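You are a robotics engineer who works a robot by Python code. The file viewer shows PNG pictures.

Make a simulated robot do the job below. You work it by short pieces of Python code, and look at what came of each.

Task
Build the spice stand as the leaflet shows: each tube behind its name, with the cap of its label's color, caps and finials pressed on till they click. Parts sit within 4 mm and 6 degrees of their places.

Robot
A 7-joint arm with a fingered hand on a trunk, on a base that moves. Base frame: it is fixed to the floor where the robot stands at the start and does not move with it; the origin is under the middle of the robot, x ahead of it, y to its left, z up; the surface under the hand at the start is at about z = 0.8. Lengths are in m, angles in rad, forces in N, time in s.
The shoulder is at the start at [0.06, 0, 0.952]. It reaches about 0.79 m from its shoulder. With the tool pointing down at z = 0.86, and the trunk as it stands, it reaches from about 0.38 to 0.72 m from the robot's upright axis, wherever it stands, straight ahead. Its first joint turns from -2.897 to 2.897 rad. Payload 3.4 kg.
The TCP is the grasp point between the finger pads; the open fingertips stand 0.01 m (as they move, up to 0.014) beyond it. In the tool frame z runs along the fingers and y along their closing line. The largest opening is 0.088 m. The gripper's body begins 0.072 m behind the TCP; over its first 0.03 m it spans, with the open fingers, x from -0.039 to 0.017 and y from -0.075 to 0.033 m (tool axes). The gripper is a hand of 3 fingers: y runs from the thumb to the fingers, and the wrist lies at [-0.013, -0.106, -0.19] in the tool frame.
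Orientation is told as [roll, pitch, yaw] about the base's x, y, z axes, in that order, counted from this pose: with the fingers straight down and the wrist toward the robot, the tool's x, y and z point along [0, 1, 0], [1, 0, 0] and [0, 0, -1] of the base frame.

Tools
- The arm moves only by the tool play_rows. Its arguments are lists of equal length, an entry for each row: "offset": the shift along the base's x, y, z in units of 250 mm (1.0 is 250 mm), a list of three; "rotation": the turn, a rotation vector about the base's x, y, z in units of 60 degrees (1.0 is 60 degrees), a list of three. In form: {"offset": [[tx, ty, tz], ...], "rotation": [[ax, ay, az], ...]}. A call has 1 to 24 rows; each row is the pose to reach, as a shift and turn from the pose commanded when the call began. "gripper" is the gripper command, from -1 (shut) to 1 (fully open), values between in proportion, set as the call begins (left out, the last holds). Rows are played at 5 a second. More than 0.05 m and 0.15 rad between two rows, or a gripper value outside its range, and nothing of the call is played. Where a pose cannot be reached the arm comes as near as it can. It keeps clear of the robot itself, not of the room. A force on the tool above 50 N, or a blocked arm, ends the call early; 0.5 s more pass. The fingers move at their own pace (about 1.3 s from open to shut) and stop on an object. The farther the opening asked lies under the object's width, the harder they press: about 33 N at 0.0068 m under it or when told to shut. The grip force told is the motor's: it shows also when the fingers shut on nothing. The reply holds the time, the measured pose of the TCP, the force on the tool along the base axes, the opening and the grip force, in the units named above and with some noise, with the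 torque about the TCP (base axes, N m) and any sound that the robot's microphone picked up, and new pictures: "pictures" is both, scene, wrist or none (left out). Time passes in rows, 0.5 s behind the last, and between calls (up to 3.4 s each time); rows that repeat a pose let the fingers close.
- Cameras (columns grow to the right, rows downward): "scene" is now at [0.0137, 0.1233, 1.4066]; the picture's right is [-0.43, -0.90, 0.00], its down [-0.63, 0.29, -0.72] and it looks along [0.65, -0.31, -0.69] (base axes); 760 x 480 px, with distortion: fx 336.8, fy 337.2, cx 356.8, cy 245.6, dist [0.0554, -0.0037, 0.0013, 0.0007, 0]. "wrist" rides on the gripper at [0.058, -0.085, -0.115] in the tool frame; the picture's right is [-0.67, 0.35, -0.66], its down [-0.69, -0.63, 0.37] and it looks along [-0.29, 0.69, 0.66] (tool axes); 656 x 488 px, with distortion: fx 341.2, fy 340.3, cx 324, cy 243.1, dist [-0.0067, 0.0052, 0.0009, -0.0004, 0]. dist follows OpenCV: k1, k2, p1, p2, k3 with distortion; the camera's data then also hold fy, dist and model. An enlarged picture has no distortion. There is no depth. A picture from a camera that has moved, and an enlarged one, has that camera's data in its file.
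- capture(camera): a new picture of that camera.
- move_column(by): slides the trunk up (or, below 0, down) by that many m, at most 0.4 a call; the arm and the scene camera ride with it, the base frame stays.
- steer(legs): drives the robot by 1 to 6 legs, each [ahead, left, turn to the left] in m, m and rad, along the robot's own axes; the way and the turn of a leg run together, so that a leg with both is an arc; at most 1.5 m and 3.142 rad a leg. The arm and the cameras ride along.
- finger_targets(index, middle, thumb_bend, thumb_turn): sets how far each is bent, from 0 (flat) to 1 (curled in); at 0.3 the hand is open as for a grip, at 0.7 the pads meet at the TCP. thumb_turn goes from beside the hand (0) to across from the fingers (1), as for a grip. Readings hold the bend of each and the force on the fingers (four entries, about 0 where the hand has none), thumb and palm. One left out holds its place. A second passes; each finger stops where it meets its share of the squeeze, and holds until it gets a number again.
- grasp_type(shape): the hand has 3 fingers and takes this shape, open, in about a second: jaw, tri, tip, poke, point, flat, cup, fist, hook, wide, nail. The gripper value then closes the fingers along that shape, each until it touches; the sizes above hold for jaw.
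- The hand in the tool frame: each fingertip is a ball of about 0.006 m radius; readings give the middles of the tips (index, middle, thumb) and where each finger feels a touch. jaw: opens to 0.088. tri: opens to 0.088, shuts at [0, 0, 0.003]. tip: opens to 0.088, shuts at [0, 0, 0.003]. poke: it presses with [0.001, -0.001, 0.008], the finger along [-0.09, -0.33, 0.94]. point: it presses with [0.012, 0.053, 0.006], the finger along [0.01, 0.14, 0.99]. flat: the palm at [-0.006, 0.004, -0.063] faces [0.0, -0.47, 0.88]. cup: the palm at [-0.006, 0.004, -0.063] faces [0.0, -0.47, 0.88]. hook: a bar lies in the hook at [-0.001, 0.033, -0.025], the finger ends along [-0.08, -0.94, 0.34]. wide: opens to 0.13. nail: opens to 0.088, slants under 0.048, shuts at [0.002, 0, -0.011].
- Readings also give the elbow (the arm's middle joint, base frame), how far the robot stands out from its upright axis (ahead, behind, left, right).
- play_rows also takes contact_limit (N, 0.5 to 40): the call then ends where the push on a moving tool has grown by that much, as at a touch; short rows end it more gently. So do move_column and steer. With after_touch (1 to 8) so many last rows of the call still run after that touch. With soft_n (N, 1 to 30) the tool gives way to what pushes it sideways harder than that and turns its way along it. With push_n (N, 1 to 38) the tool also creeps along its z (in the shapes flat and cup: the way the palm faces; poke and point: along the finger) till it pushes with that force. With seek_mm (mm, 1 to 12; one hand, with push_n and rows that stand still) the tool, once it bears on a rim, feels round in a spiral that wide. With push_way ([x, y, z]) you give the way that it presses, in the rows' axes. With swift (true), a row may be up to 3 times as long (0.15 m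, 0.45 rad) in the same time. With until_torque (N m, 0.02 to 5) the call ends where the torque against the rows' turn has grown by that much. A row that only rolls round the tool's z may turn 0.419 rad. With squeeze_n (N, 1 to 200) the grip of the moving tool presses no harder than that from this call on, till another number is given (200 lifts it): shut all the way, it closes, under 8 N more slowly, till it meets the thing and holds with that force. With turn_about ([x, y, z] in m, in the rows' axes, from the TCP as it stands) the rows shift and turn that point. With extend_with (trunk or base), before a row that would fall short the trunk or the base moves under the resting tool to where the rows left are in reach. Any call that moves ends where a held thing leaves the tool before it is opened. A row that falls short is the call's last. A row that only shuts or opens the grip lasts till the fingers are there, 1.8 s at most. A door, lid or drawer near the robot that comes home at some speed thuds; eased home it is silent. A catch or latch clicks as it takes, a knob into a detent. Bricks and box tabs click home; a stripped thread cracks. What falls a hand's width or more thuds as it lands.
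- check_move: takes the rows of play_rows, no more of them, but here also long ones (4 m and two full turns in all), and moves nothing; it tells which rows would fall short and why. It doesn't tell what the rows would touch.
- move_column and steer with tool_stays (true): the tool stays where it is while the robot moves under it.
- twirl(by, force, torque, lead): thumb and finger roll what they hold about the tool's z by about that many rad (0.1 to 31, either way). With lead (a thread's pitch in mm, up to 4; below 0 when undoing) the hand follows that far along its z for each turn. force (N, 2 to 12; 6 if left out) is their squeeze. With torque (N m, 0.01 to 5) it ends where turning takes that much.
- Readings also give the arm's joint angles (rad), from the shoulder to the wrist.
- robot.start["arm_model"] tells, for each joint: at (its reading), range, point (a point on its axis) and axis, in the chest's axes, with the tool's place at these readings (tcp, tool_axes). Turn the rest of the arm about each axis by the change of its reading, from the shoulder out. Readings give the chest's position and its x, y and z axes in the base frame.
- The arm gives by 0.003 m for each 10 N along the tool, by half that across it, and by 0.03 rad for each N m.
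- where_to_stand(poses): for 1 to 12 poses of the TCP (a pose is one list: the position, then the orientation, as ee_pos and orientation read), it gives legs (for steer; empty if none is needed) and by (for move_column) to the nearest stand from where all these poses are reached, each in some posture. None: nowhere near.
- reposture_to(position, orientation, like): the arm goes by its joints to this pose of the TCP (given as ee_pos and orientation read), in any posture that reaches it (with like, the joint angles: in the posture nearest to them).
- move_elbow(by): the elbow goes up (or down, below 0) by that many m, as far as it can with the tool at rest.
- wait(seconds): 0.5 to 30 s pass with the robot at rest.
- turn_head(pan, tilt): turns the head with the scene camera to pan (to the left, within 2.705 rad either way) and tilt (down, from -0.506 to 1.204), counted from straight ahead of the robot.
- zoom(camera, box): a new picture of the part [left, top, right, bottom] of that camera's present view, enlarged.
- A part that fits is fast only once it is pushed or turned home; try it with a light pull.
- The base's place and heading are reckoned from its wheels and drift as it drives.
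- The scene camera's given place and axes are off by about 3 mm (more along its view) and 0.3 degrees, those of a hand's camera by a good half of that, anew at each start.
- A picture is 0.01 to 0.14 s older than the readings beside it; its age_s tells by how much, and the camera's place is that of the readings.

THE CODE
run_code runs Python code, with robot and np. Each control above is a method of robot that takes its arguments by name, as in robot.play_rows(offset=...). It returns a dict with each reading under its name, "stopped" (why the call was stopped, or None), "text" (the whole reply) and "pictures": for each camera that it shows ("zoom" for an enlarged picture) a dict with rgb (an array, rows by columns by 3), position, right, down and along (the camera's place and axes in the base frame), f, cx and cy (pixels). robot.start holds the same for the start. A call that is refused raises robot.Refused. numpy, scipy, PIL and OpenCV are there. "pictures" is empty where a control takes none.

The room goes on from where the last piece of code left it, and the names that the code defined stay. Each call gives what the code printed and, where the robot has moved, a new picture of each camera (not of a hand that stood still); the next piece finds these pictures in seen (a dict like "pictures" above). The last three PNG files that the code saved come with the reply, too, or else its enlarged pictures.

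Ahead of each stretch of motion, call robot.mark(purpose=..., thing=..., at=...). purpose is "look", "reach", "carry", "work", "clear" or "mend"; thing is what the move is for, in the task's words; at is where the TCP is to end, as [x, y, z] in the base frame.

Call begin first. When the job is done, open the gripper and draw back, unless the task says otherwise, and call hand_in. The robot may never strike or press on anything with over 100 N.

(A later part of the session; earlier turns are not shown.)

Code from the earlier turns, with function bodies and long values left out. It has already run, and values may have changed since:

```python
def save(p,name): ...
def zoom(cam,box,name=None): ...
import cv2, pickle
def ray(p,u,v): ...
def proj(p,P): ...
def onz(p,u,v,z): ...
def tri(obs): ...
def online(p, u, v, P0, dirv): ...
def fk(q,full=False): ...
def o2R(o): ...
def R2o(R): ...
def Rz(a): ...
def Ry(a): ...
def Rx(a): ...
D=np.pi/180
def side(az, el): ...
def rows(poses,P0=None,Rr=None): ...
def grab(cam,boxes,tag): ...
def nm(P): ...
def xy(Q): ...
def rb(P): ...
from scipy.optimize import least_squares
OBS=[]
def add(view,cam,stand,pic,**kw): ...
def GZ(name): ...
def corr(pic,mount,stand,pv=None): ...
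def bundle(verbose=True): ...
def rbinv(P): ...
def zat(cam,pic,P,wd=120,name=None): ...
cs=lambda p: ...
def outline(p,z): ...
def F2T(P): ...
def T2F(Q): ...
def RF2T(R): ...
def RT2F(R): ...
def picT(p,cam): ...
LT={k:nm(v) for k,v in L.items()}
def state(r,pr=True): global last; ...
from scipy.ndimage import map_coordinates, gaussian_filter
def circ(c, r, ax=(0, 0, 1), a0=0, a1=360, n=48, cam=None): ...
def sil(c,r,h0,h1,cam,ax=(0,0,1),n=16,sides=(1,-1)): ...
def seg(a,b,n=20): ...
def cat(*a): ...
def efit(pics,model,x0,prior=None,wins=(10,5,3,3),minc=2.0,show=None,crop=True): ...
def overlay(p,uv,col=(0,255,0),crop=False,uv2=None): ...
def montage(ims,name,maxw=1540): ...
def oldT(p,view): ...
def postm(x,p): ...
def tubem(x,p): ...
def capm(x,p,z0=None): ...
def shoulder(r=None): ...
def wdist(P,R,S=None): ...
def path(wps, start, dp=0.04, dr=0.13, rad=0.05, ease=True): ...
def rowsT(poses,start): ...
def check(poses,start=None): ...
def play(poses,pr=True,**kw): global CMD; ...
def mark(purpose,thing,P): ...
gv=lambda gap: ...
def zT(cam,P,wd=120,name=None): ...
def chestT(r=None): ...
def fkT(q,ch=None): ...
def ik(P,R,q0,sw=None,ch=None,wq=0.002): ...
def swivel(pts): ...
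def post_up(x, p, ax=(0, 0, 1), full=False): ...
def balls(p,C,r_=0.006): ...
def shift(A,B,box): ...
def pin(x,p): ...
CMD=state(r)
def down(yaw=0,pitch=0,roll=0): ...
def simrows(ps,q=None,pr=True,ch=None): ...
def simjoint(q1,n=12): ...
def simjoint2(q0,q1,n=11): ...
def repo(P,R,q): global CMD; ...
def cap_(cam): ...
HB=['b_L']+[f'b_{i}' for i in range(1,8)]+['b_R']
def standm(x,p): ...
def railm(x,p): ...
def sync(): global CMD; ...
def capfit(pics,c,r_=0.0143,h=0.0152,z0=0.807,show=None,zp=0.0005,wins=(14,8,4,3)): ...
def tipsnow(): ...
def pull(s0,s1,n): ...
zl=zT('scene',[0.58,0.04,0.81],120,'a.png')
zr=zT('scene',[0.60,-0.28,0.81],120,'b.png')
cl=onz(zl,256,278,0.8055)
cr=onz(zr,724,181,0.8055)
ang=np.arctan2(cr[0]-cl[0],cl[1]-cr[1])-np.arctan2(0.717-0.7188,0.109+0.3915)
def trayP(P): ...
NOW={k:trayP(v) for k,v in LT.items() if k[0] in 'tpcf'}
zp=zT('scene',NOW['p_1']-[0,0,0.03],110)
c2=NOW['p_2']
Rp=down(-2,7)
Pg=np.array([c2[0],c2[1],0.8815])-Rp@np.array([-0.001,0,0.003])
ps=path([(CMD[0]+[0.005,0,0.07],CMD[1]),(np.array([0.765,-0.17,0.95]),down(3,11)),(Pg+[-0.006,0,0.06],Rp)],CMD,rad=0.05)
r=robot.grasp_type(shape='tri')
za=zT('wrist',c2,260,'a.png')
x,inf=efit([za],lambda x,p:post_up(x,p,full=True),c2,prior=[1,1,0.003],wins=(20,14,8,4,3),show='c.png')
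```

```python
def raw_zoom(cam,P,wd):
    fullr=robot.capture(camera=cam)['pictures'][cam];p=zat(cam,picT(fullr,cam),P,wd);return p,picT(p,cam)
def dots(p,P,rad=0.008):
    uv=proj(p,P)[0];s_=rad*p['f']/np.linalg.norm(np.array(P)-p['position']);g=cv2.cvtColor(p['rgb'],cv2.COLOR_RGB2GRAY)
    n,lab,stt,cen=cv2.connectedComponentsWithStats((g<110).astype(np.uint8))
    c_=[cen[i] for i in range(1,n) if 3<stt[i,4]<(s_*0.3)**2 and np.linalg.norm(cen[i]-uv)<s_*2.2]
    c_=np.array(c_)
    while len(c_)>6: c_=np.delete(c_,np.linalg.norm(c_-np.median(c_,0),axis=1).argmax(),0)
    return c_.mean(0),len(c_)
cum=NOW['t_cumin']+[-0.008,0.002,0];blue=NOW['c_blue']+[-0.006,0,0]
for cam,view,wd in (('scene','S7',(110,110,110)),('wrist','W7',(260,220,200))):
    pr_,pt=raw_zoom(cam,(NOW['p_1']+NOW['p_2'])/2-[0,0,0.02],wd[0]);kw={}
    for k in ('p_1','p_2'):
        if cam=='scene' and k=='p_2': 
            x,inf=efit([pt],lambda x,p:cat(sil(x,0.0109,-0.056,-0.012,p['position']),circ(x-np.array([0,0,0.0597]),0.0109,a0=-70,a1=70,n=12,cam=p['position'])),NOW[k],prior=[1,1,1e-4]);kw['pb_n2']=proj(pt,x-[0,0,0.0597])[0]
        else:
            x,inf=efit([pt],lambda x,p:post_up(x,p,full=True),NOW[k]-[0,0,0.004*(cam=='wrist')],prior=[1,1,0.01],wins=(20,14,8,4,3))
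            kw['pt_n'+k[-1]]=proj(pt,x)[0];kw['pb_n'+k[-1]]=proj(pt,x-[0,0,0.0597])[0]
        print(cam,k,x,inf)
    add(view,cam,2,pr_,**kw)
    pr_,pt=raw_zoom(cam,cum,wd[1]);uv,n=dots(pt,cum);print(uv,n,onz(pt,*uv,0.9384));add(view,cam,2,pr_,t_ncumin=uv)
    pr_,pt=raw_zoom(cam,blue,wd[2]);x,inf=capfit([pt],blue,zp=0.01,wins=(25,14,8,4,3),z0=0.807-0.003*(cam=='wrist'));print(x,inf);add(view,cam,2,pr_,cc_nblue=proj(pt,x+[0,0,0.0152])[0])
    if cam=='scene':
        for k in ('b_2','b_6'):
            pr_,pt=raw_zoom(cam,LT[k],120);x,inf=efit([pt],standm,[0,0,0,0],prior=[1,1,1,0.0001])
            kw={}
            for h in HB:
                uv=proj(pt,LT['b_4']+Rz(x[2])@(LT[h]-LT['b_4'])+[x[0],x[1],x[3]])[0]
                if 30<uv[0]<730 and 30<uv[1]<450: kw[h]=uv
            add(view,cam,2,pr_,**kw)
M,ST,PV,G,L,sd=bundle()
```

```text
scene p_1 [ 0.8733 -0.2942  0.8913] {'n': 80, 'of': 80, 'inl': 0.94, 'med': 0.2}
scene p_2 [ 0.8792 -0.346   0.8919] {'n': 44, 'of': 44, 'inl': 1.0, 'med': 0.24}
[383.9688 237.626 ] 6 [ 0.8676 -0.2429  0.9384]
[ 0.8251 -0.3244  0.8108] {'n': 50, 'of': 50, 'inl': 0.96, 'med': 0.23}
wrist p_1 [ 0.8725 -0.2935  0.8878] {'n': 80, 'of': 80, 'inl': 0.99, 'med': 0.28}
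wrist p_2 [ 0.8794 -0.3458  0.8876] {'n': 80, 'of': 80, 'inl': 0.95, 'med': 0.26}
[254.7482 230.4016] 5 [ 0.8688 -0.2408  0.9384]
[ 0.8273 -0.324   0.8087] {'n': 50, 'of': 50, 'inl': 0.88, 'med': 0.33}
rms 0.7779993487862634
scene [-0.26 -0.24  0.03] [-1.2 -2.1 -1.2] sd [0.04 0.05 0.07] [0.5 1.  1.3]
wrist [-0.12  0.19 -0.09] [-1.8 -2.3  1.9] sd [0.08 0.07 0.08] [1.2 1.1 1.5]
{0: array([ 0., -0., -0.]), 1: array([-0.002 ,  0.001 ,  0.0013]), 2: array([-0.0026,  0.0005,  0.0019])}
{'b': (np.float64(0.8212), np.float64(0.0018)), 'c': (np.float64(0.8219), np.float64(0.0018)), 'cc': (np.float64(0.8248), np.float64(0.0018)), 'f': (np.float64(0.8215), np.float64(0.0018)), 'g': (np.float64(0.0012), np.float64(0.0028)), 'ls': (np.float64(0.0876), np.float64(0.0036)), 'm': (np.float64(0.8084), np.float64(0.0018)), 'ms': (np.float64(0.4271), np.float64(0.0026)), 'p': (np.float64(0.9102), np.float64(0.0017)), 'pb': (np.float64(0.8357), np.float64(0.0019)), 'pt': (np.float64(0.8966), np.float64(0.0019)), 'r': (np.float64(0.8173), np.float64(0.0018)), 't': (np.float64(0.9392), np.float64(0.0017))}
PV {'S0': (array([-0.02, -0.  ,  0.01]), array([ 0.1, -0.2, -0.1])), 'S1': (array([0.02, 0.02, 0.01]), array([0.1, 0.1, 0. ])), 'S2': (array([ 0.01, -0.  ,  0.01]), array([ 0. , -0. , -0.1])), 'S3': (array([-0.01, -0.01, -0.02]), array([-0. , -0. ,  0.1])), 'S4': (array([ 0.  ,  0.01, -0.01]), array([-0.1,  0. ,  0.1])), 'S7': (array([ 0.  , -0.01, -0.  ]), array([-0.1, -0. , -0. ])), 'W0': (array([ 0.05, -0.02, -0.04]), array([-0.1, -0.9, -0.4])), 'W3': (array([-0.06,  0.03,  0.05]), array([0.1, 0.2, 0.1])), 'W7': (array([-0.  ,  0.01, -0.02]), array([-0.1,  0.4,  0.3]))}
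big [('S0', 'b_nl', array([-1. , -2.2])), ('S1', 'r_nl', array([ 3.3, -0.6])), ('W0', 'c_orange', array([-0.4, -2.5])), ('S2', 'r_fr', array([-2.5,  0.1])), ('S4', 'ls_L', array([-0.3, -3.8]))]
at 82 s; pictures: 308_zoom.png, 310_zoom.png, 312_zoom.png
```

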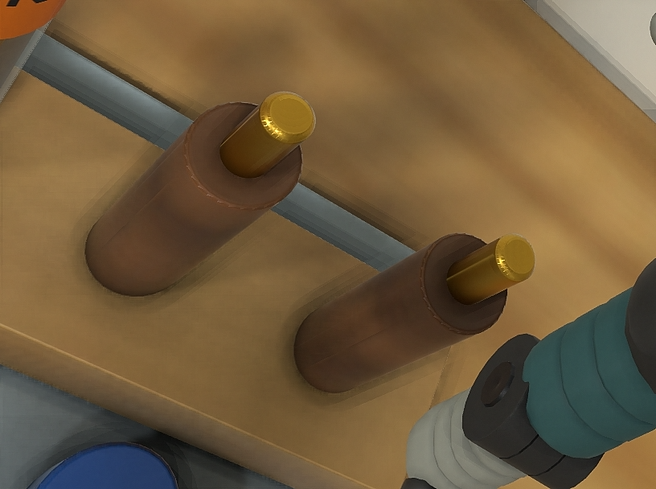

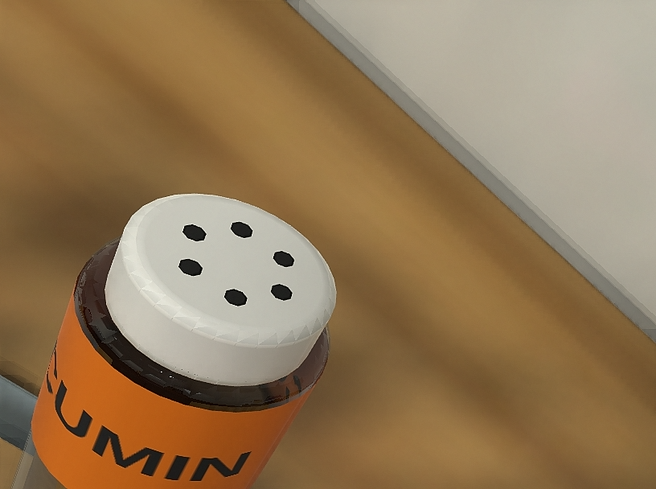

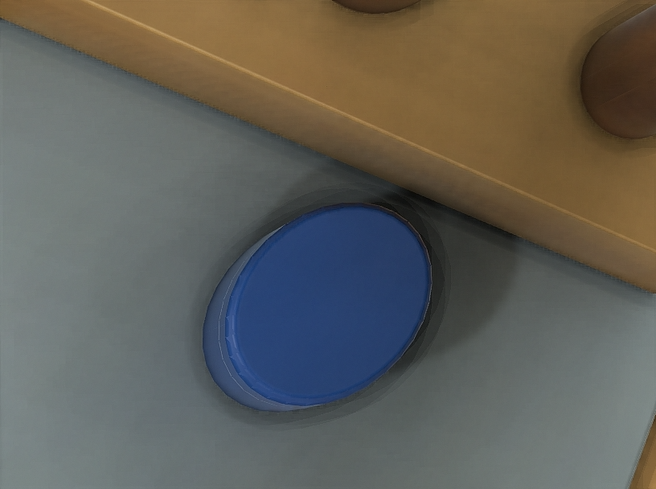

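```python
OBS[:]=[o for o in OBS if not(o[0]=='W7' and o[2]=='t_ncumin')]
_,pt=raw_zoom('wrist',cum,220);uv=np.mean([(194,232.5),(241.5,230),(284,259),(281.5,292.5),(235.5,297),(190,267)],0)
pr_,_=raw_zoom('wrist',cum,220);add('W7','wrist',2,pr_,t_ncumin=uv)
M,ST,PV,G,L,sd=bundle();STc=ST[2].copy();LT={k:nm(v) for k,v in L.items()}
za=zT('wrist',(NOW['p_1']+NOW['p_2'])/2-[0,0,0.02],260);zb=zT('scene',NOW['p_1'],110)
for zfix in (0.889,0.892,0.895):
    x,inf=efit([za],lambda x,p:postm([x[0],x[1],zfix-x[2],zfix,zfix+x[3],x[4],x[5]],p),[0.8725,-0.2925,0.0597,0.0189,0.0107,0.0049],wins=(20,14,8,4,3));print(zfix,x,inf)
x,inf=efit([zb],lambda x,p:postm([x[0],x[1],0.892-x[2],0.892,0.892+x[3],x[4],x[5]],p),[0.8725,-0.294,0.0597,0.0189,0.0107,0.0049]);print('scene',x,inf)
tp=tipsnow();zc=zT('wrist',tp[:2].mean(0),130);zd=zT('wrist',tp[2],160)
montage([overlay(zc,balls(zc,tp[:2],0.0057)),overlay(zd,balls(zd,tp[2:],0.006))],'a.png')
```

```text
rms 0.7593675435850723
scene [-0.32 -0.28 -0.01] [-1.  -2.  -0.3] sd [0.04 0.06 0.07] [0.5 1.  1.3]
wrist [-0.17  0.13 -0.15] [-1.6 -3.3  2.7] sd [0.08 0.07 0.08] [1.1 1.  1.6]
{0: array([ 0., -0., -0.]), 1: array([-0.0016,  0.001 ,  0.0012]), 2: array([-0.0015,  0.0005,  0.0021])}
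{'b': (np.float64(0.8197), np.float64(0.0018)), 'c': (np.float64(0.8199), np.float64(0.0018)), 'cc': (np.float64(0.8201), np.float64(0.0019)), 'f': (np.float64(0.8198), np.float64(0.0018)), 'g': (np.float64(0.0001), np.float64(0.0027)), 'ls': (np.float64(0.0858), np.float64(0.0035)), 'm': (np.float64(0.8066), np.float64(0.0018)), 'ms': (np.float64(0.4255), np.float64(0.0025)), 'p': (np.float64(0.9083), np.float64(0.0017)), 'pb': (np.float64(0.8297), np.float64(0.0019)), 'pt': (np.float64(0.89), np.float64(0.0019)), 'r': (np.float64(0.8155), np.float64(0.0018)), 't': (np.float64(0.9372), np.float64(0.0017))}
PV {'S0': (array([-0.01, -0.  ,  0.  ]), array([ 0. , -0.2, -0.1])), 'S1': (array([0.01, 0.01, 0.01]), array([0.1, 0.2, 0. ])), 'S2': (array([0.02, 0.  , 0.01]), array([ 0. , -0.1, -0. ])), 'S3': (array([-0.01, -0.01, -0.02]), array([-0.1, -0.1,  0.1])), 'S4': (array([ 0.01, -0.01, -0.  ]), array([-0.1,  0. ,  0. ])), 'S7': (array([-0.03, -0.01,  0.  ]), array([-0. ,  0.1, -0. ])), 'W0': (array([ 0.06, -0.03, -0.04]), array([-0.5, -0.3, -0.1])), 'W3': (array([-0.09,  0.02,  0.02]), array([-0.1,  0.5,  0.2])), 'W7': (array([0.  , 0.02, 0.01]), array([ 0.5, -0.4, -0. ]))}
big [('S0', 'b_nl', array([-1.1, -2.1])), ('S1', 'r_nl', array([ 3.2, -0.6])), ('W0', 'c_orange', array([-0.4, -2.5])), ('S2', 'r_fr', array([-2.4,  0. ])), ('S4', 'ls_L', array([-0.5, -3.9]))]
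0.889 [ 0.8731 -0.2921  0.0594  0.0181  0.0109  0.005 ] {'n': 80, 'of': 80, 'inl': 0.94, 'med': 0.13}
0.892 [ 0.8714 -0.2919  0.0583  0.0178  0.0107  0.0049] {'n': 80, 'of': 80, 'inl': 0.95, 'med': 0.21}
0.895 [ 0.8696 -0.2917  0.0571  0.0174  0.0105  0.0048] {'n': 80, 'of': 80, 'inl': 0.96, 'med': 0.22}
scene [ 0.8712 -0.292   0.0594  0.0194  0.0108  0.0046] {'n': 80, 'of': 80, 'inl': 0.95, 'med': 0.23}
at 82 s; pictures: scene, wrist, a.png
```

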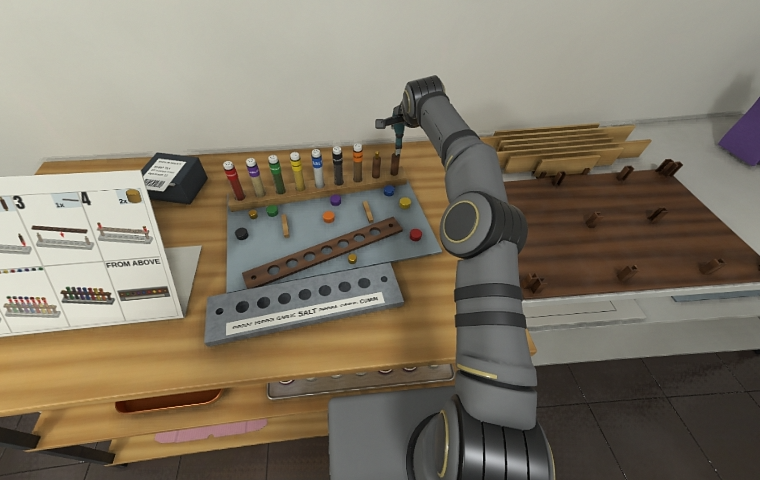

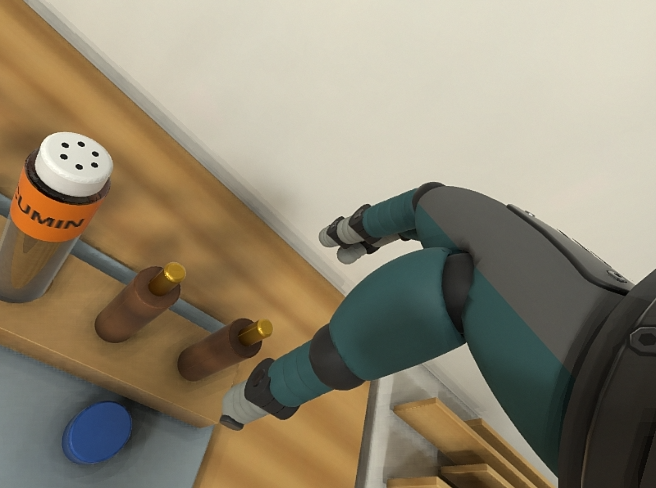

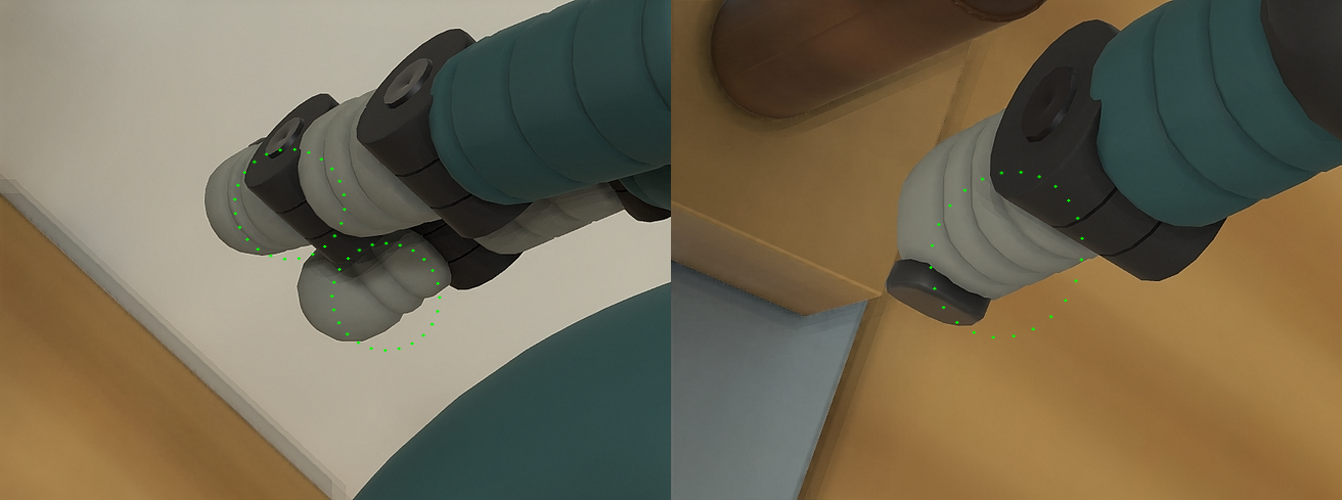

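```python
def post_up(x,p,ax=(0,0,1),full=False):
    c=np.array(x[:3]);cam=p['position'];ax=np.array(ax,float);ax/=np.linalg.norm(ax)
    parts=[sil(c,0.0109,-0.056 if full else -0.02,-0.004,cam,ax,n=16 if full else 8),sil(c,0.005,0.008,0.016,cam,ax,n=6),circ(c,0.0106,ax,100,140,4,cam),circ(c,0.0106,ax,220,260,4,cam),circ(c,0.005,ax,-70,70,8,cam),circ(c+ax*0.018,0.0045,ax,120,240,8,cam)]
    if full: parts.append(circ(c-ax*0.0597,0.0109,ax,-70,70,12,cam))
    return cat(*parts)
sync()
x,inf=efit([za],lambda x,p:post_up(x,p,full=True),[0.879,-0.344,0.8895],prior=[1,1,1e-4],wins=(20,14,8,4,3));print(x,inf);c2=x
Pg=np.array([c2[0],c2[1],c2[2]-0.011])-Rp@np.array([0,0,0.003]);print(wdist(Pg,Rp))
ps=path([(Pg+[0,0,0.03],Rp),(Pg,Rp)],CMD,dp=0.012)
r=play(ps,gripper=gv(0.042));P,R=state(r,False);print(r['fingertips'])
tp=P+np.array(r['fingertips'])@R.T
zc=zT('wrist',P+[0,0,-0.005],260)
x,inf=efit([zc],lambda x,p:post_up(x,p,full=True),c2,prior=[1,1,0.003],wins=(20,14,8,4,3));print(x,inf,R.T@(x-[0,0,0.011]-P))
montage([overlay(zc,balls(zc,tp,0.0058),uv2=proj(zc,post_up(x,zc,full=True)[0]))],'a.png')
```

```text
[ 0.8805 -0.3443  0.8882] {'n': 80, 'of': 80, 'inl': 0.94, 'med': 0.26}
0.5599341479072077
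t 84.1 TCP [ 0.882  -0.3451  0.8796] rpy [-0.1 -7.  -2. ] F [-0.1, 0.1, 0.6] M [0.03, 0.01, 0.01] gap 0.0413 grip 0.0 stopped None
  q [0.258, 1.173, 0.606, 0.665, -0.726, 0.651, 0.23] elbow [ 0.441 -0.367  1.076] chest [ 0.1346 -0.3222  1.0028] hd -0.08
   {"joints allow a turn about the tool's z of": [0.524, -0.349]}
  off cmd mm [ 1.9 -0.9 -0.5] deg [-0.11  0.01 -0.  ]
[[0.0071, 0.0276, 0.0033], [-0.008, 0.0272, 0.003], [-0.0003, -0.027, 0.0019]]
[ 0.88   -0.344   0.8908] {'n': 73, 'of': 80, 'inl': 0.9, 'med': 0.29} [ 0.001  -0.002  -0.0004]
at 84 s; pictures: scene, wrist, a.png
```

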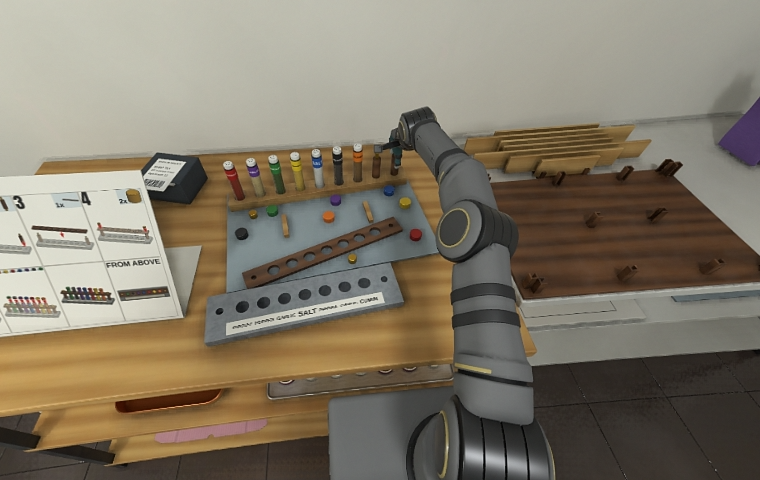

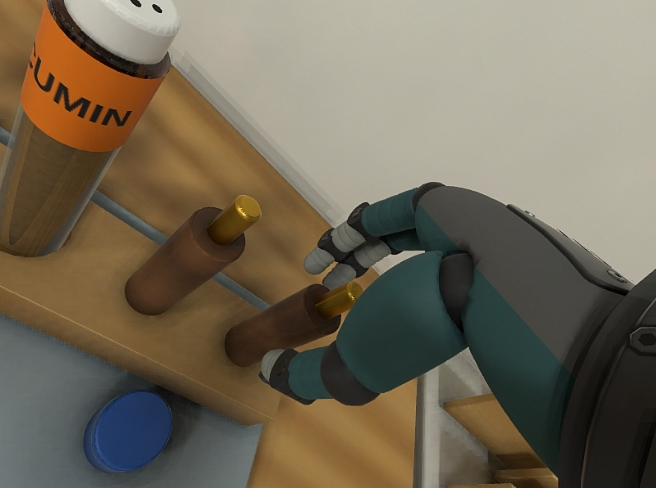

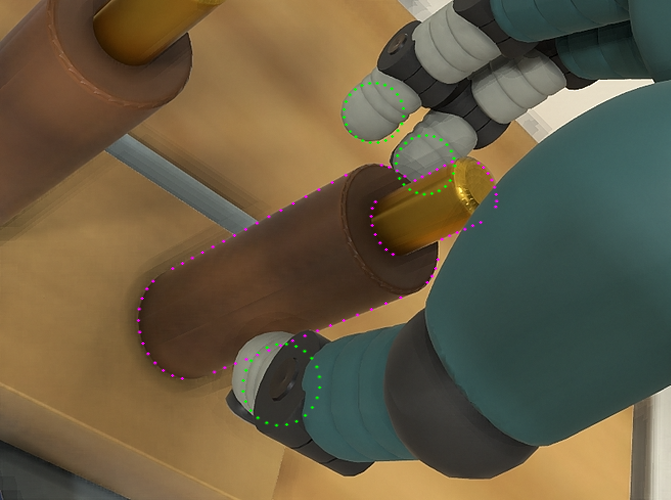

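```python
P1=CMD[0]+Rp@np.array([0.001,-0.002,0])
r=play([(P1,Rp)]*5,gripper=-1,squeeze_n=15);print(r['fingertips'],r['finger forces'])
def post_tilt(x,p,peg=False):
    ax=np.array([x[3],x[4],1.]);ax/=np.linalg.norm(ax);c=np.array(x[:3]);cam=p['position']
    parts=[sil(c,0.0109,-0.057,-0.022,cam,ax,n=16),circ(c-ax*0.0597,0.0109,ax,-75,75,16,cam),circ(c,0.005,ax,-70,70,8,cam),sil(c,0.005,0.004,0.009,cam,ax,n=3)]
    return cat(*parts)
zc=zT('wrist',CMD[0]+[0,0,-0.02],220)
x,inf=efit([zc],post_tilt,[0.880,-0.344,0.8905,0,0],prior=[1,1,0.0005,1,1],wins=(20,14,8,4,3),show='a.png');print(x,inf)
```

```text
t 85.6 TCP [ 0.8791 -0.3445  0.8799] rpy [-0.1 -7.  -2. ] F [0.0, 0.7, -0.3] M [-0.02, -0.02, 0.0] gap 0.0174 grip 15.1 stopped None
  q [0.264, 1.155, 0.6, 0.696, -0.728, 0.641, 0.244] elbow [ 0.437 -0.368  1.082] chest [ 0.1345 -0.3222  1.0028] hd -0.08
   {'mean force': [-0.32, 0.21, 0.11], 'touch': [[0.0053, 0.0105, 0.0027], [-0.0042, 0.0097, 0.0016], [-0.0003, -0.0112, 0.0044]], "joints allow a turn about the tool's z of": [0.524, -0.349]}
  off cmd mm [ 0.9 -1.3  0. ] deg [-0.11  0.01 -0.  ]
[[0.0078, 0.014, 0.0029], [-0.007, 0.014, 0.0033], [-0.0001, -0.0163, 0.0024]] [0.9, 0.8, 0.0, 0.0, 2.1, 0.1]
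[ 0.8799 -0.3423  0.8885 -0.0255  0.0449] {'n': 57, 'of': 62, 'inl': 0.74, 'med': 0.54}
at 86 s; pictures: scene, wrist, a.png
```

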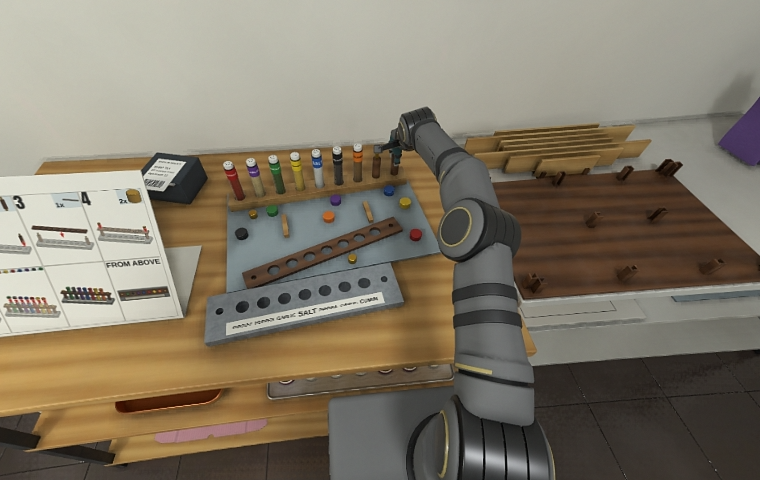

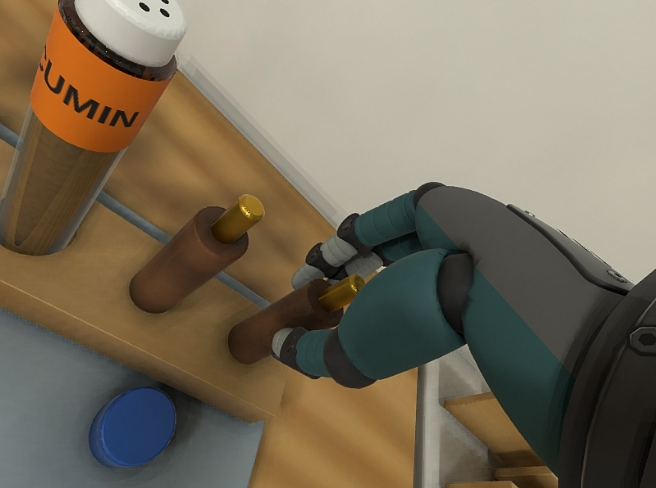

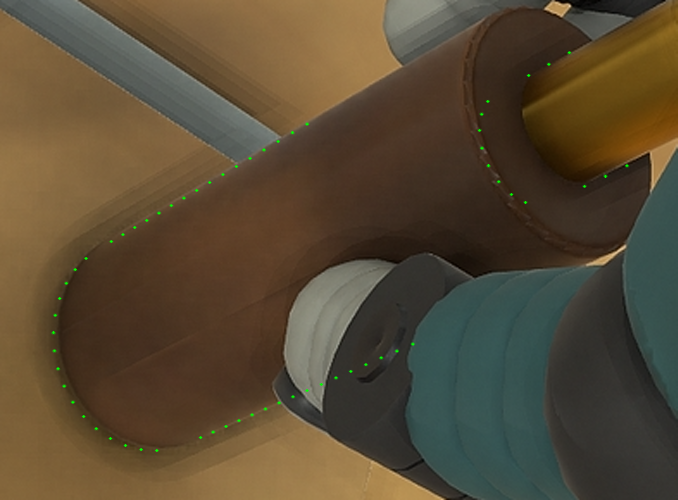

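```python
Pl=LT['b_L'];Rl=down(12,7);Phov=np.array([Pl[0],Pl[1],0.8197+0.0597-0.010+0.030])
P0=CMD[0]
ps=path([(P0+[0,0,0.04],Rp)],CMD,dp=0.012)[:-1]
ps+=path([(P0+[-0.06,0.02,0.05],Rp),(np.array([0.56,0.03,0.925]),Rl),(Phov,Rl)],ps[-1],rad=0.05)
print(len(ps));o=simrows(ps,pr=False);print(np.array(o)[::3].round(2),swivel(fkT(o[-1])[2])/D);t=check(ps)
if 'every' in t:
    mark('carry','post',Phov-[0,0,0.03]);r=play(ps);print(r['fingertips'],r['finger forces'])
    zc=zT('wrist',CMD[0]+[0,0,-0.04],240,'a.png');zb=zT('scene',CMD[0]+[0,0,-0.04],100,'b.png')
```

```text
21
[[ 0.27  1.13  0.6   0.73 -0.73  0.64  0.26]
 [ 0.26  1.11  0.63  0.66 -0.71  0.72  0.22]
 [ 0.34  0.69  0.55  1.34 -0.74  0.49  0.52]
 [ 0.14  0.45  0.46  1.68 -0.86  0.4   0.85]
 [-0.1   0.33  0.44  1.84 -1.02  0.45  1.18]
 [-0.32  0.32  0.49  1.86 -1.13  0.59  1.42]
 [-0.56  0.41  0.54  1.81 -1.23  0.78  1.65]] -13.77999915666209
check: every row is in reach
t 90.8 TCP [0.5022 0.0788 0.8985] rpy [-0.2 -7.  11.9] F [-0.9, -0.6, 0.1] M [-0.01, 0.0, 0.02] gap 0.0153 grip 15.1 stopped None
  q [-0.628, 0.466, 0.562, 1.789, -1.272, 0.845, 1.735] elbow [ 0.298 -0.226  1.22 ] chest [ 0.1326 -0.3216  1.0025] hd -0.07
   {'touch': [[0.0059, 0.01, 0.0033], [-0.0051, 0.01, 0.002], [0.0017, -0.0104, 0.0033]], "joints allow a turn about the tool's z of": [1.571, -2.967]}
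  off cmd mm [ 0.7 -0.7 -0.9] deg [-0.21 -0.09 -0.15]
[[0.007, 0.0122, 0.0029], [-0.0072, 0.0123, 0.0011], [0.0013, -0.0139, 0.0019]] [7.8, 7.0, 0.1, 0.0, 13.1, 0.0]
at 91 s; pictures: scene, wrist, a.png, b.png
```

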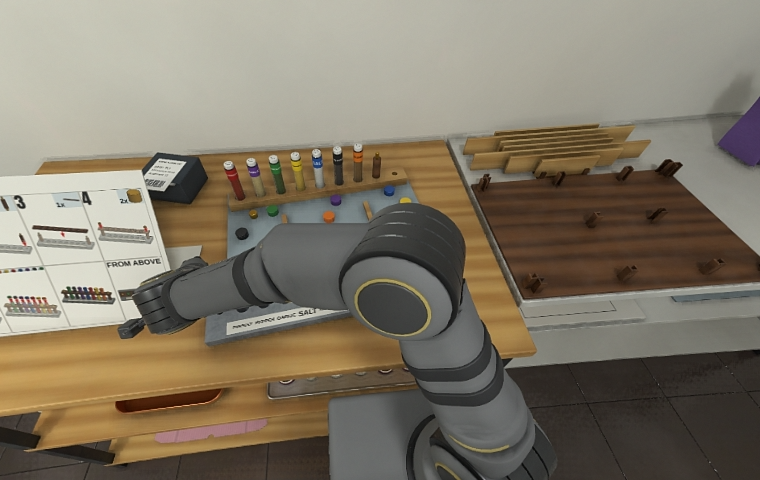

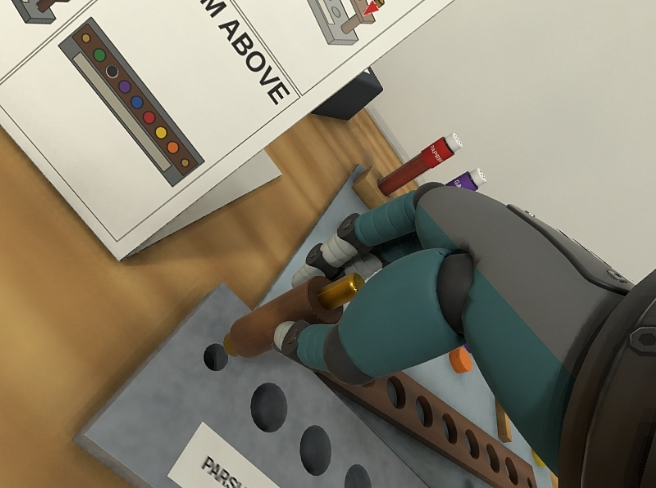

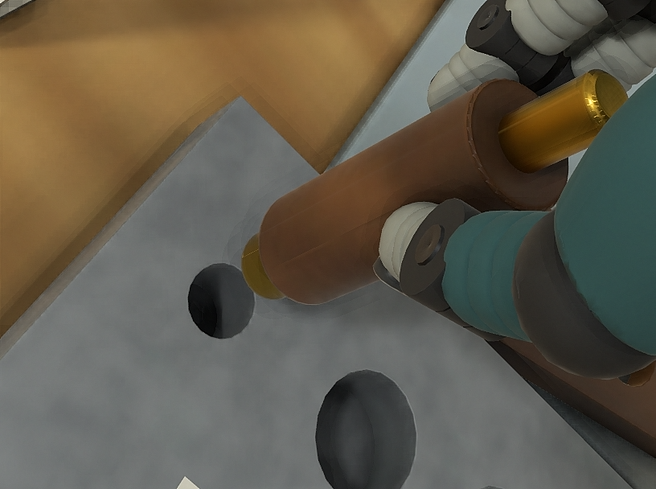

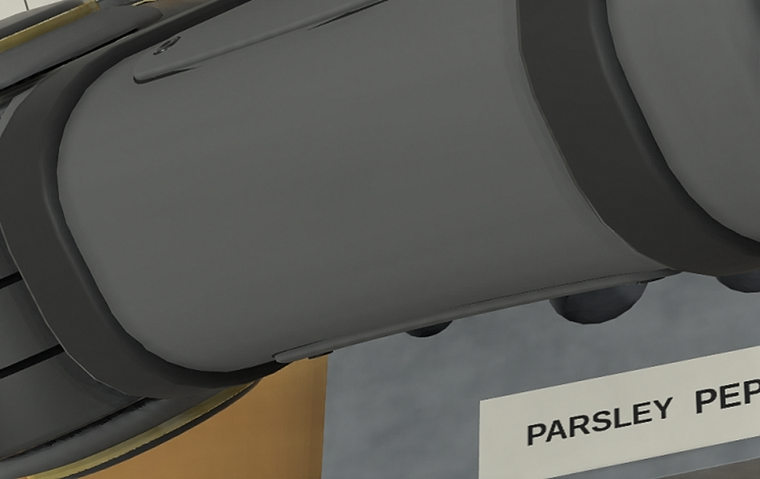

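```python
def handmask(p,grow=7):
    g=p['rgb'].astype(float);R_,G_,B_=g[...,0],g[...,1],g[...,2]
    teal=(G_-R_>12)&(B_-R_>12)&(np.abs(G_-B_)<0.25*G_)&(R_<0.72*G_)
    m=cv2.dilate(cv2.morphologyEx(teal.astype(np.uint8),cv2.MORPH_OPEN,np.ones((5,5))),np.ones((2*grow+1,2*grow+1)))>0
    return m
def with_mask(p,spheres=()):
    m=handmask(p).astype(np.uint8)
    for c,r_ in spheres:
        uv=proj(p,circ(c,r_,ax=c-p['position'],n=24)[0]);cv2.fillPoly(m,[uv.astype(np.int32)],1)
    q=dict(p);q['mask']=m==0;return q
def thumb_spheres(r=None):
    r=r or last;P,R=state(r,False);t=np.array(r['fingertips'][2])
    return [(P+R@(t+d),rr) for d,rr in (([0,0,0],0.0078),([0,-0.005,-0.006],0.0095),([0,-0.009,-0.013],0.0095))]
def post_held(x,p):
    ax=np.array([x[3],x[4],1.]);ax/=np.linalg.norm(ax);c=np.array(x[:3]);cam=p['position']
    return cat(sil(c,0.0109,-0.057,-0.003,cam,ax,n=24),circ(c-ax*0.0597,0.0109,ax,-80,80,20,cam),circ(c,0.005,ax,-75,75,10,cam),sil(c,0.005,0.003,0.016,cam,ax,n=6),circ(c+ax*0.018,0.0045,ax,110,250,10,cam),circ(c-ax*0.0003,0.0107,ax,-75,75,14,cam))
P,R=state(last,False);zc=zT('wrist',P+[0,0,-0.03],220);zm=with_mask(zc,thumb_spheres())
x0=[*(P+R@np.array([0.0005,-0.002,-0.0105])),0,0]
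xp,inf=efit([zm],post_held,x0,wins=(25,14,8,4,3),show='a.png');print(xp,inf)
ax=np.array([xp[3],xp[4],1.]);ax/=np.linalg.norm(ax);print('top in tool',R.T@(xp[:3]-P),'axis in tool',R.T@ax,'tilt deg',xp[3:]/D)
xg,inf=efit([zm],lambda x,p:circ(xp[:3]-ax*(0.0597+x[0]),x[1],ax,-70,70,20,p['position']),[0.013,0.007],wins=(14,8,4,3));print('peg',xg,inf)
zw=zT('wrist',LT['b_1']+[0,0.01,0],260)
xs,inf=efit([with_mask(zw,thumb_spheres())],standm,[0,0,0,0],prior=[1,1,1,0.01],wins=(20,14,8,4,3),show='b.png');print(xs,inf)
xh,inf=efit([zm],lambda x,p:circ([x[0],x[1],LT['b_L'][2]+xs[3]],0.0076),LT['b_L'][:2]+xs[:2]);print(xh,inf)
print('peg tip',xp[:3]-ax*(0.0597+xg[0]),'body bottom',xp[:3]-ax*0.0597)
```

```text
[ 0.5052  0.0802  0.9026 -0.0034  0.0037] {'n': 77, 'of': 114, 'inl': 0.83, 'med': 0.4}
top in tool [ 0.0007  0.0036 -0.0037] axis in tool [ 0.0003  0.1201 -0.9928] tilt deg [-0.1939  0.2096]
peg [0.0214 0.0035] {'n': 14, 'of': 20, 'inl': 0.86, 'med': 0.25}
[ 0.0012 -0.0008  0.0034 -0.0003] {'n': 83, 'of': 216, 'inl': 1.0, 'med': 0.24}
[0.502  0.0787] {'n': 48, 'of': 48, 'inl': 0.94, 'med': 0.24}
peg tip [0.5054 0.0799 0.8215] body bottom [0.5054 0.08   0.8429]
at 91 s; pictures: a.png, b.png
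```

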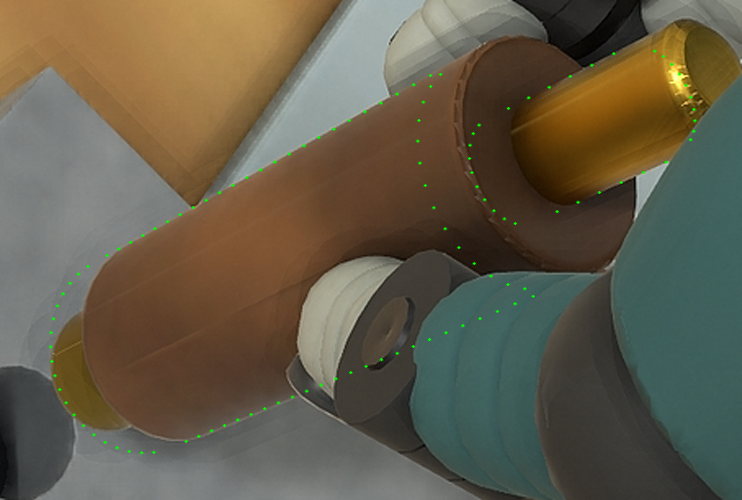

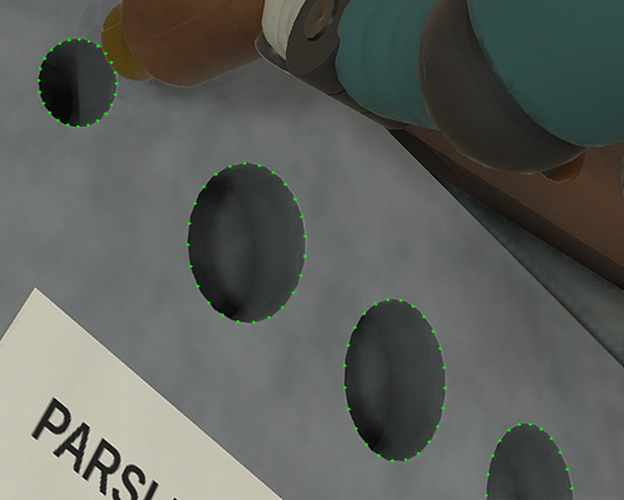

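```python
def multifit(pics,model,inits,prior=None,wins=(8,5,3,3),show=None,verbose=False):
    best=None
    for x0 in inits:
        x,inf=efit(pics,model,x0,prior=prior,wins=wins);sc=inf['n']*inf['inl']
        if verbose: print(x,inf)
        if best is None or sc>best[0]: best=(sc,x,inf)
    if show: efit(pics,model,best[1],wins=(2,),show=show,prior=np.ones(len(best[1]))*1e-7)
    return best[1],best[2]
gp=P+R@np.array([0.0003,-0.001,0.002]);inits=[]
for tn in (0,-0.06,-0.12):
    for h in (0.011,0.014):
        a_=Rz(12*D)@np.array([tn,0,1.]);inits.append([*(gp+h*a_),a_[0],a_[1]])
xp,inf=multifit([zm],post_held,inits,show='a.png',verbose=True)
ax=np.array([xp[3],xp[4],1.]);ax/=np.linalg.norm(ax);print('top in tool',R.T@(xp[:3]-P),'axis in tool',R.T@ax,'tilt deg',xp[3:]/D)
xg,inf=multifit([zm],lambda x,p:circ(xp[:3]-ax*(0.0597+x[0]),x[1],ax,-60,70,20,p['position']),[[h,0.0065] for h in (0.011,0.013,0.015)],show='b.png',verbose=True);print('peg',xg,inf)
print('peg tip',xp[:3]-ax*(0.0597+xg[0]),'body bottom',xp[:3]-ax*0.0597)
```

```text
[ 0.5008  0.0796  0.9065 -0.0333 -0.0064] {'n': 62, 'of': 114, 'inl': 0.71, 'med': 0.45}
[ 0.5004  0.0797  0.9119 -0.0204 -0.0081] {'n': 69, 'of': 114, 'inl': 0.62, 'med': 0.52}
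[ 0.4987  0.0805  0.9082 -0.1223  0.009 ] {'n': 66, 'of': 114, 'inl': 0.64, 'med': 0.67}
[ 0.5045  0.0786  0.9074 -0.0315 -0.0203] {'n': 73, 'of': 114, 'inl': 0.77, 'med': 0.66}
[ 0.4989  0.0803  0.9081 -0.1224  0.0083] {'n': 70, 'of': 114, 'inl': 0.73, 'med': 0.54}
[ 0.4941  0.0805  0.9147 -0.1332 -0.0197] {'n': 62, 'of': 114, 'inl': 0.66, 'med': 0.52}
top in tool [-0.0007  0.0032 -0.0086] axis in tool [-0.0173  0.0878 -0.996 ] tilt deg [-1.8075 -1.1615]
[0.015  0.0057] {'n': 18, 'of': 20, 'inl': 0.83, 'med': 0.27}
[0.0113 0.0081] {'n': 17, 'of': 20, 'inl': 0.76, 'med': 0.49}
[0.0114 0.008 ] {'n': 17, 'of': 20, 'inl': 0.76, 'med': 0.59}
peg [0.015  0.0057] {'n': 18, 'of': 20, 'inl': 0.83, 'med': 0.27}
peg tip [0.5068 0.0801 0.8327] body bottom [0.5064 0.0798 0.8478]
at 91 s; pictures: a.png, b.png
```

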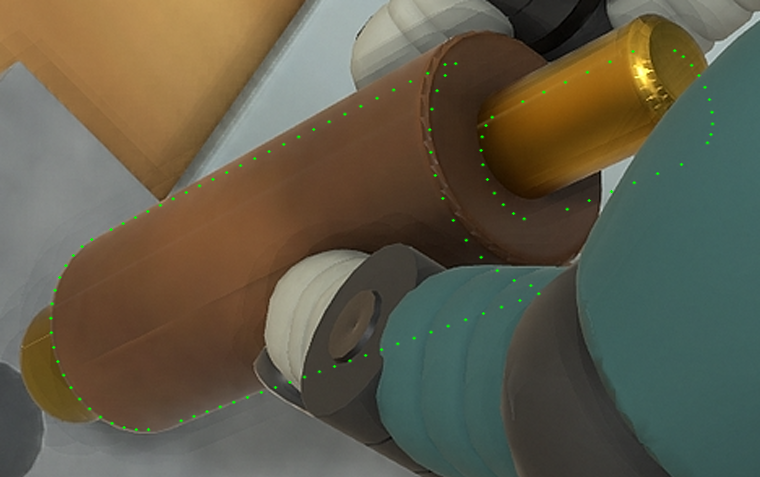

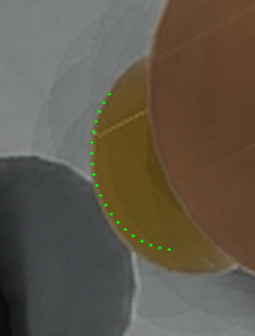

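```python
def efit(pics,model,x0,prior=None,wins=(10,5,3,3),minc=1.5,show=None,crop=True,xp0=None):
    x=np.array(x0,float);x0=x.copy() if xp0 is None else np.array(xp0,float);base=[np.sqrt(p['rgb'].astype(np.float32)+5)*20 for p in pics]
    for wn in wins:
        sg=max(0.9,wn/7);st=max(0.25,sg/3);data=[]
        for p,b0 in zip(pics,base):
            im=cv2.GaussianBlur(b0,(0,0),sg)
            P,Tn=model(x,p);uv=proj(p,P);t=proj(p,P+Tn*1e-4)-uv;t/=np.linalg.norm(t,axis=1)[:,None]+1e-12;nr=np.c_[-t[:,1],t[:,0]]
            nn=int(wn/st)+3;s_=np.arange(-nn,nn+1)*st;H,W=im.shape[:2];pr=0
            for dt in (-1.5*sg,0,1.5*sg):
                xy_=uv[:,None]+s_[None,:,None]*nr[:,None]+dt*t[:,None]
                pr=pr+np.stack([map_coordinates(im[...,c_],[xy_[...,1],xy_[...,0]],order=1,mode='nearest') for c_ in range(3)],-1)/3
            g=np.linalg.norm(pr[:,4:]-pr[:,:-4],axis=-1);ss=s_[2:-2]
            pk=np.zeros_like(g,bool);pk[:,1:-1]=(g[:,1:-1]>=g[:,:-2])&(g[:,1:-1]>g[:,2:])
            sc=np.minimum(g,25)*np.exp(-0.5*(ss/(wn*0.7))**2)*pk;k=sc.argmax(1);ii=np.arange(len(k));gm=g[ii,k]*pk[ii,k]
            kk=np.clip(k,1,len(ss)-2);a_,b_,c__=g[ii,kk-1],g[ii,kk],g[ii,kk+1];off=np.clip(0.5*(a_-c__)/np.minimum(a_-2*b_+c__,-1e-6),-0.5,0.5)
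            e=uv+(ss[k]+off*st)[:,None]*nr
            ok=(gm>minc)&(uv[:,0]>3)&(uv[:,0]<W-4)&(uv[:,1]>3)&(uv[:,1]<H-4)
            if 'mask' in p:
                for U in (uv,e): ok&=p['mask'][np.clip(U[:,1].astype(int),0,H-1),np.clip(U[:,0].astype(int),0,W-1)]
            data.append((e,nr,ok,np.minimum(gm/10,1)))
        def res(xx):
            o=[(((proj(p,model(xx,p)[0])-e)*nr).sum(1)*wt)[ok] for p,(e,nr,ok,wt) in zip(pics,data)]
            return np.concatenate(o)
        fs=max(0.8,wn/4)
        def tot(xx):
            f=res(xx);f=np.sign(f)*np.sqrt(np.log1p((f/fs)**2)+1e-18)
            return f if prior is None else np.r_[f,(xx-x0)/np.array(prior)]
        x=least_squares(tot,x,x_scale=0.001,max_nfev=30).x
    f=res(x)
    if show: montage([overlay(p,proj(p,model(x,p)[0]),crop=crop) for p in pics],show)
    return x,dict(n=len(f),of=sum(len(d[2]) for d in data),inl=round(float((np.abs(f)<1).mean()),2) if len(f) else 0,med=round(float(np.median(np.abs(f))),2) if len(f) else 9)
xp,inf=multifit([zm],post_held,inits,prior=[0.003,0.003,0.002,0.1,0.1],wins=(30,22,15,10,6,3,3),show='a.png',verbose=True)
ax=np.array([xp[3],xp[4],1.]);ax/=np.linalg.norm(ax);print('top in tool',R.T@(xp[:3]-P),'axis in tool',R.T@ax,'tilt deg',xp[3:]/D)
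xg,inf=multifit([zm],lambda x,p:circ(xp[:3]-ax*(0.0597+x[0]),x[1],ax,-70,70,20,p['position']),[[h,0.0065] for h in (0.011,0.013,0.015)],wins=(14,8,4,3),show='b.png',verbose=True);print('peg',xg,inf)
print('peg tip',xp[:3]-ax*(0.0597+xg[0]),'body bottom',xp[:3]-ax*0.0597)
```

```text
[ 0.5044  0.0804  0.9083  0.0559 -0.0091] {'n': 87, 'of': 114, 'inl': 0.76, 'med': 0.41}
[ 0.5043  0.0804  0.9084  0.0549 -0.0087] {'n': 87, 'of': 114, 'inl': 0.77, 'med': 0.38}
[ 0.4996  0.0803  0.907  -0.0554 -0.0264] {'n': 67, 'of': 114, 'inl': 0.73, 'med': 0.55}
[ 0.5049  0.0803  0.9086 -0.0125  0.0072] {'n': 89, 'of': 114, 'inl': 0.76, 'med': 0.4}
[ 0.5008  0.0814  0.9066 -0.1054  0.034 ] {'n': 82, 'of': 114, 'inl': 0.8, 'med': 0.31}
[ 0.5049  0.0803  0.9086 -0.0126  0.0073] {'n': 89, 'of': 114, 'inl': 0.76, 'med': 0.4}
top in tool [ 0.0008  0.0041 -0.0096] axis in tool [ 0.0057  0.112  -0.9937] tilt deg [-0.7168  0.4137]
[0.0132 0.0069] {'n': 20, 'of': 20, 'inl': 1.0, 'med': 0.3}
[0.0132 0.0069] {'n': 20, 'of': 20, 'inl': 1.0, 'med': 0.3}
[0.0132 0.0069] {'n': 20, 'of': 20, 'inl': 1.0, 'med': 0.3}
peg [0.0132 0.0069] {'n': 20, 'of': 20, 'inl': 1.0, 'med': 0.3}
peg tip [0.5058 0.0798 0.8357] body bottom [0.5056 0.0799 0.8489]
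at 91 s; pictures: a.png, b.png
```

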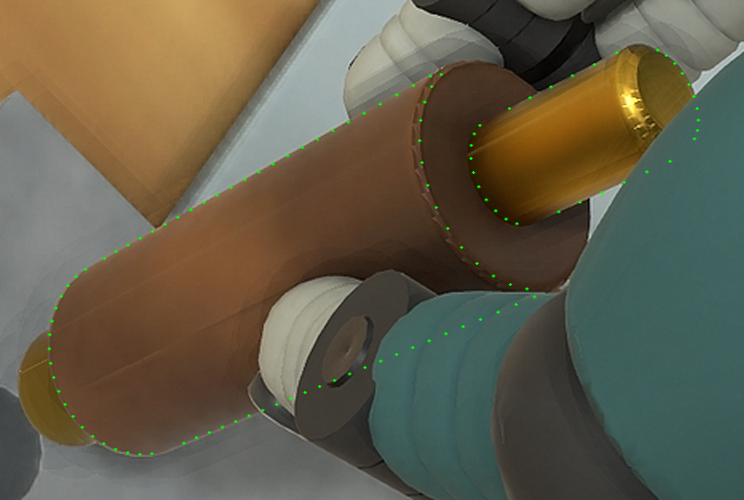

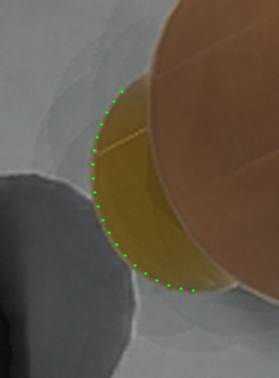

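```python
def cone_sil(c,r0,r1,h0,h1,cam,ax,n):
    o=[sil(c,r_,h,h,cam,ax,n=1) for r_,h in zip(np.linspace(r0,r1,n),np.linspace(h0,h1,n))];return cat(*o)
def post_shape(c,ax,s_,p,peg=False):
    Lb,rb_,r0,r1,hp=s_;cam=p['position'];ax=np.array(ax,float);ax/=np.linalg.norm(ax);c=np.array(c)
    parts=[sil(c,rb_,-Lb+0.003,-0.003,cam,ax,n=24),circ(c-ax*(Lb-0.0003),rb_,ax,-80,80,20,cam),circ(c,r0,ax,-75,75,10,cam),cone_sil(c,r0,r1,0.004,0.015,cam,ax,6),circ(c+ax*hp,r1-0.0005,ax,110,250,10,cam),circ(c-ax*0.0003,rb_-0.0002,ax,-75,75,14,cam),circ(c-ax*0.0002,rb_-0.0001,ax,95,125,4,cam),circ(c-ax*0.0002,rb_-0.0001,ax,235,265,4,cam)]
    return cat(*parts)
xs_,inf=efit([za],lambda x,p:cat(post_shape([x[0],x[1],0.8895],[0,0,1],x[4:],p),post_shape([x[2],x[3],0.8895],[0,0,1],x[4:],p)),[0.8728,-0.2921,0.8797,-0.3443,0.0594,0.0109,0.005,0.0049,0.018],wins=(8,5,3,3),show='b.png');print(xs_,inf)
SH=xs_[4:]
xp,inf=multifit([zm],lambda x,p:post_shape(x[:3],[x[3],x[4],1],SH,p),inits,prior=[0.003,0.003,0.002,0.1,0.1],wins=(30,22,15,10,6,3,3),show='a.png',verbose=True)
```

```text
[ 0.873  -0.2921  0.8799 -0.3438  0.0602  0.0107  0.0051  0.0049  0.0177] {'n': 244, 'of': 244, 'inl': 0.93, 'med': 0.35}
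[ 0.5044  0.0805  0.9086  0.0192 -0.0042] {'n': 87, 'of': 122, 'inl': 0.79, 'med': 0.46}
[ 0.5037  0.0807  0.9091  0.0355 -0.0064] {'n': 92, 'of': 122, 'inl': 0.76, 'med': 0.52}
[ 0.5001  0.0814  0.9067 -0.0484  0.0048] {'n': 83, 'of': 122, 'inl': 0.72, 'med': 0.54}
[ 0.5034  0.0808  0.9099 -0.0208  0.0091] {'n': 96, 'of': 122, 'inl': 0.74, 'med': 0.53}
[ 0.5005  0.0817  0.9072 -0.1017  0.0362] {'n': 87, 'of': 122, 'inl': 0.82, 'med': 0.54}
[ 0.5033  0.0808  0.91   -0.0218  0.0092] {'n': 95, 'of': 122, 'inl': 0.77, 'med': 0.5}
at 91 s; pictures: b.png, a.png
```

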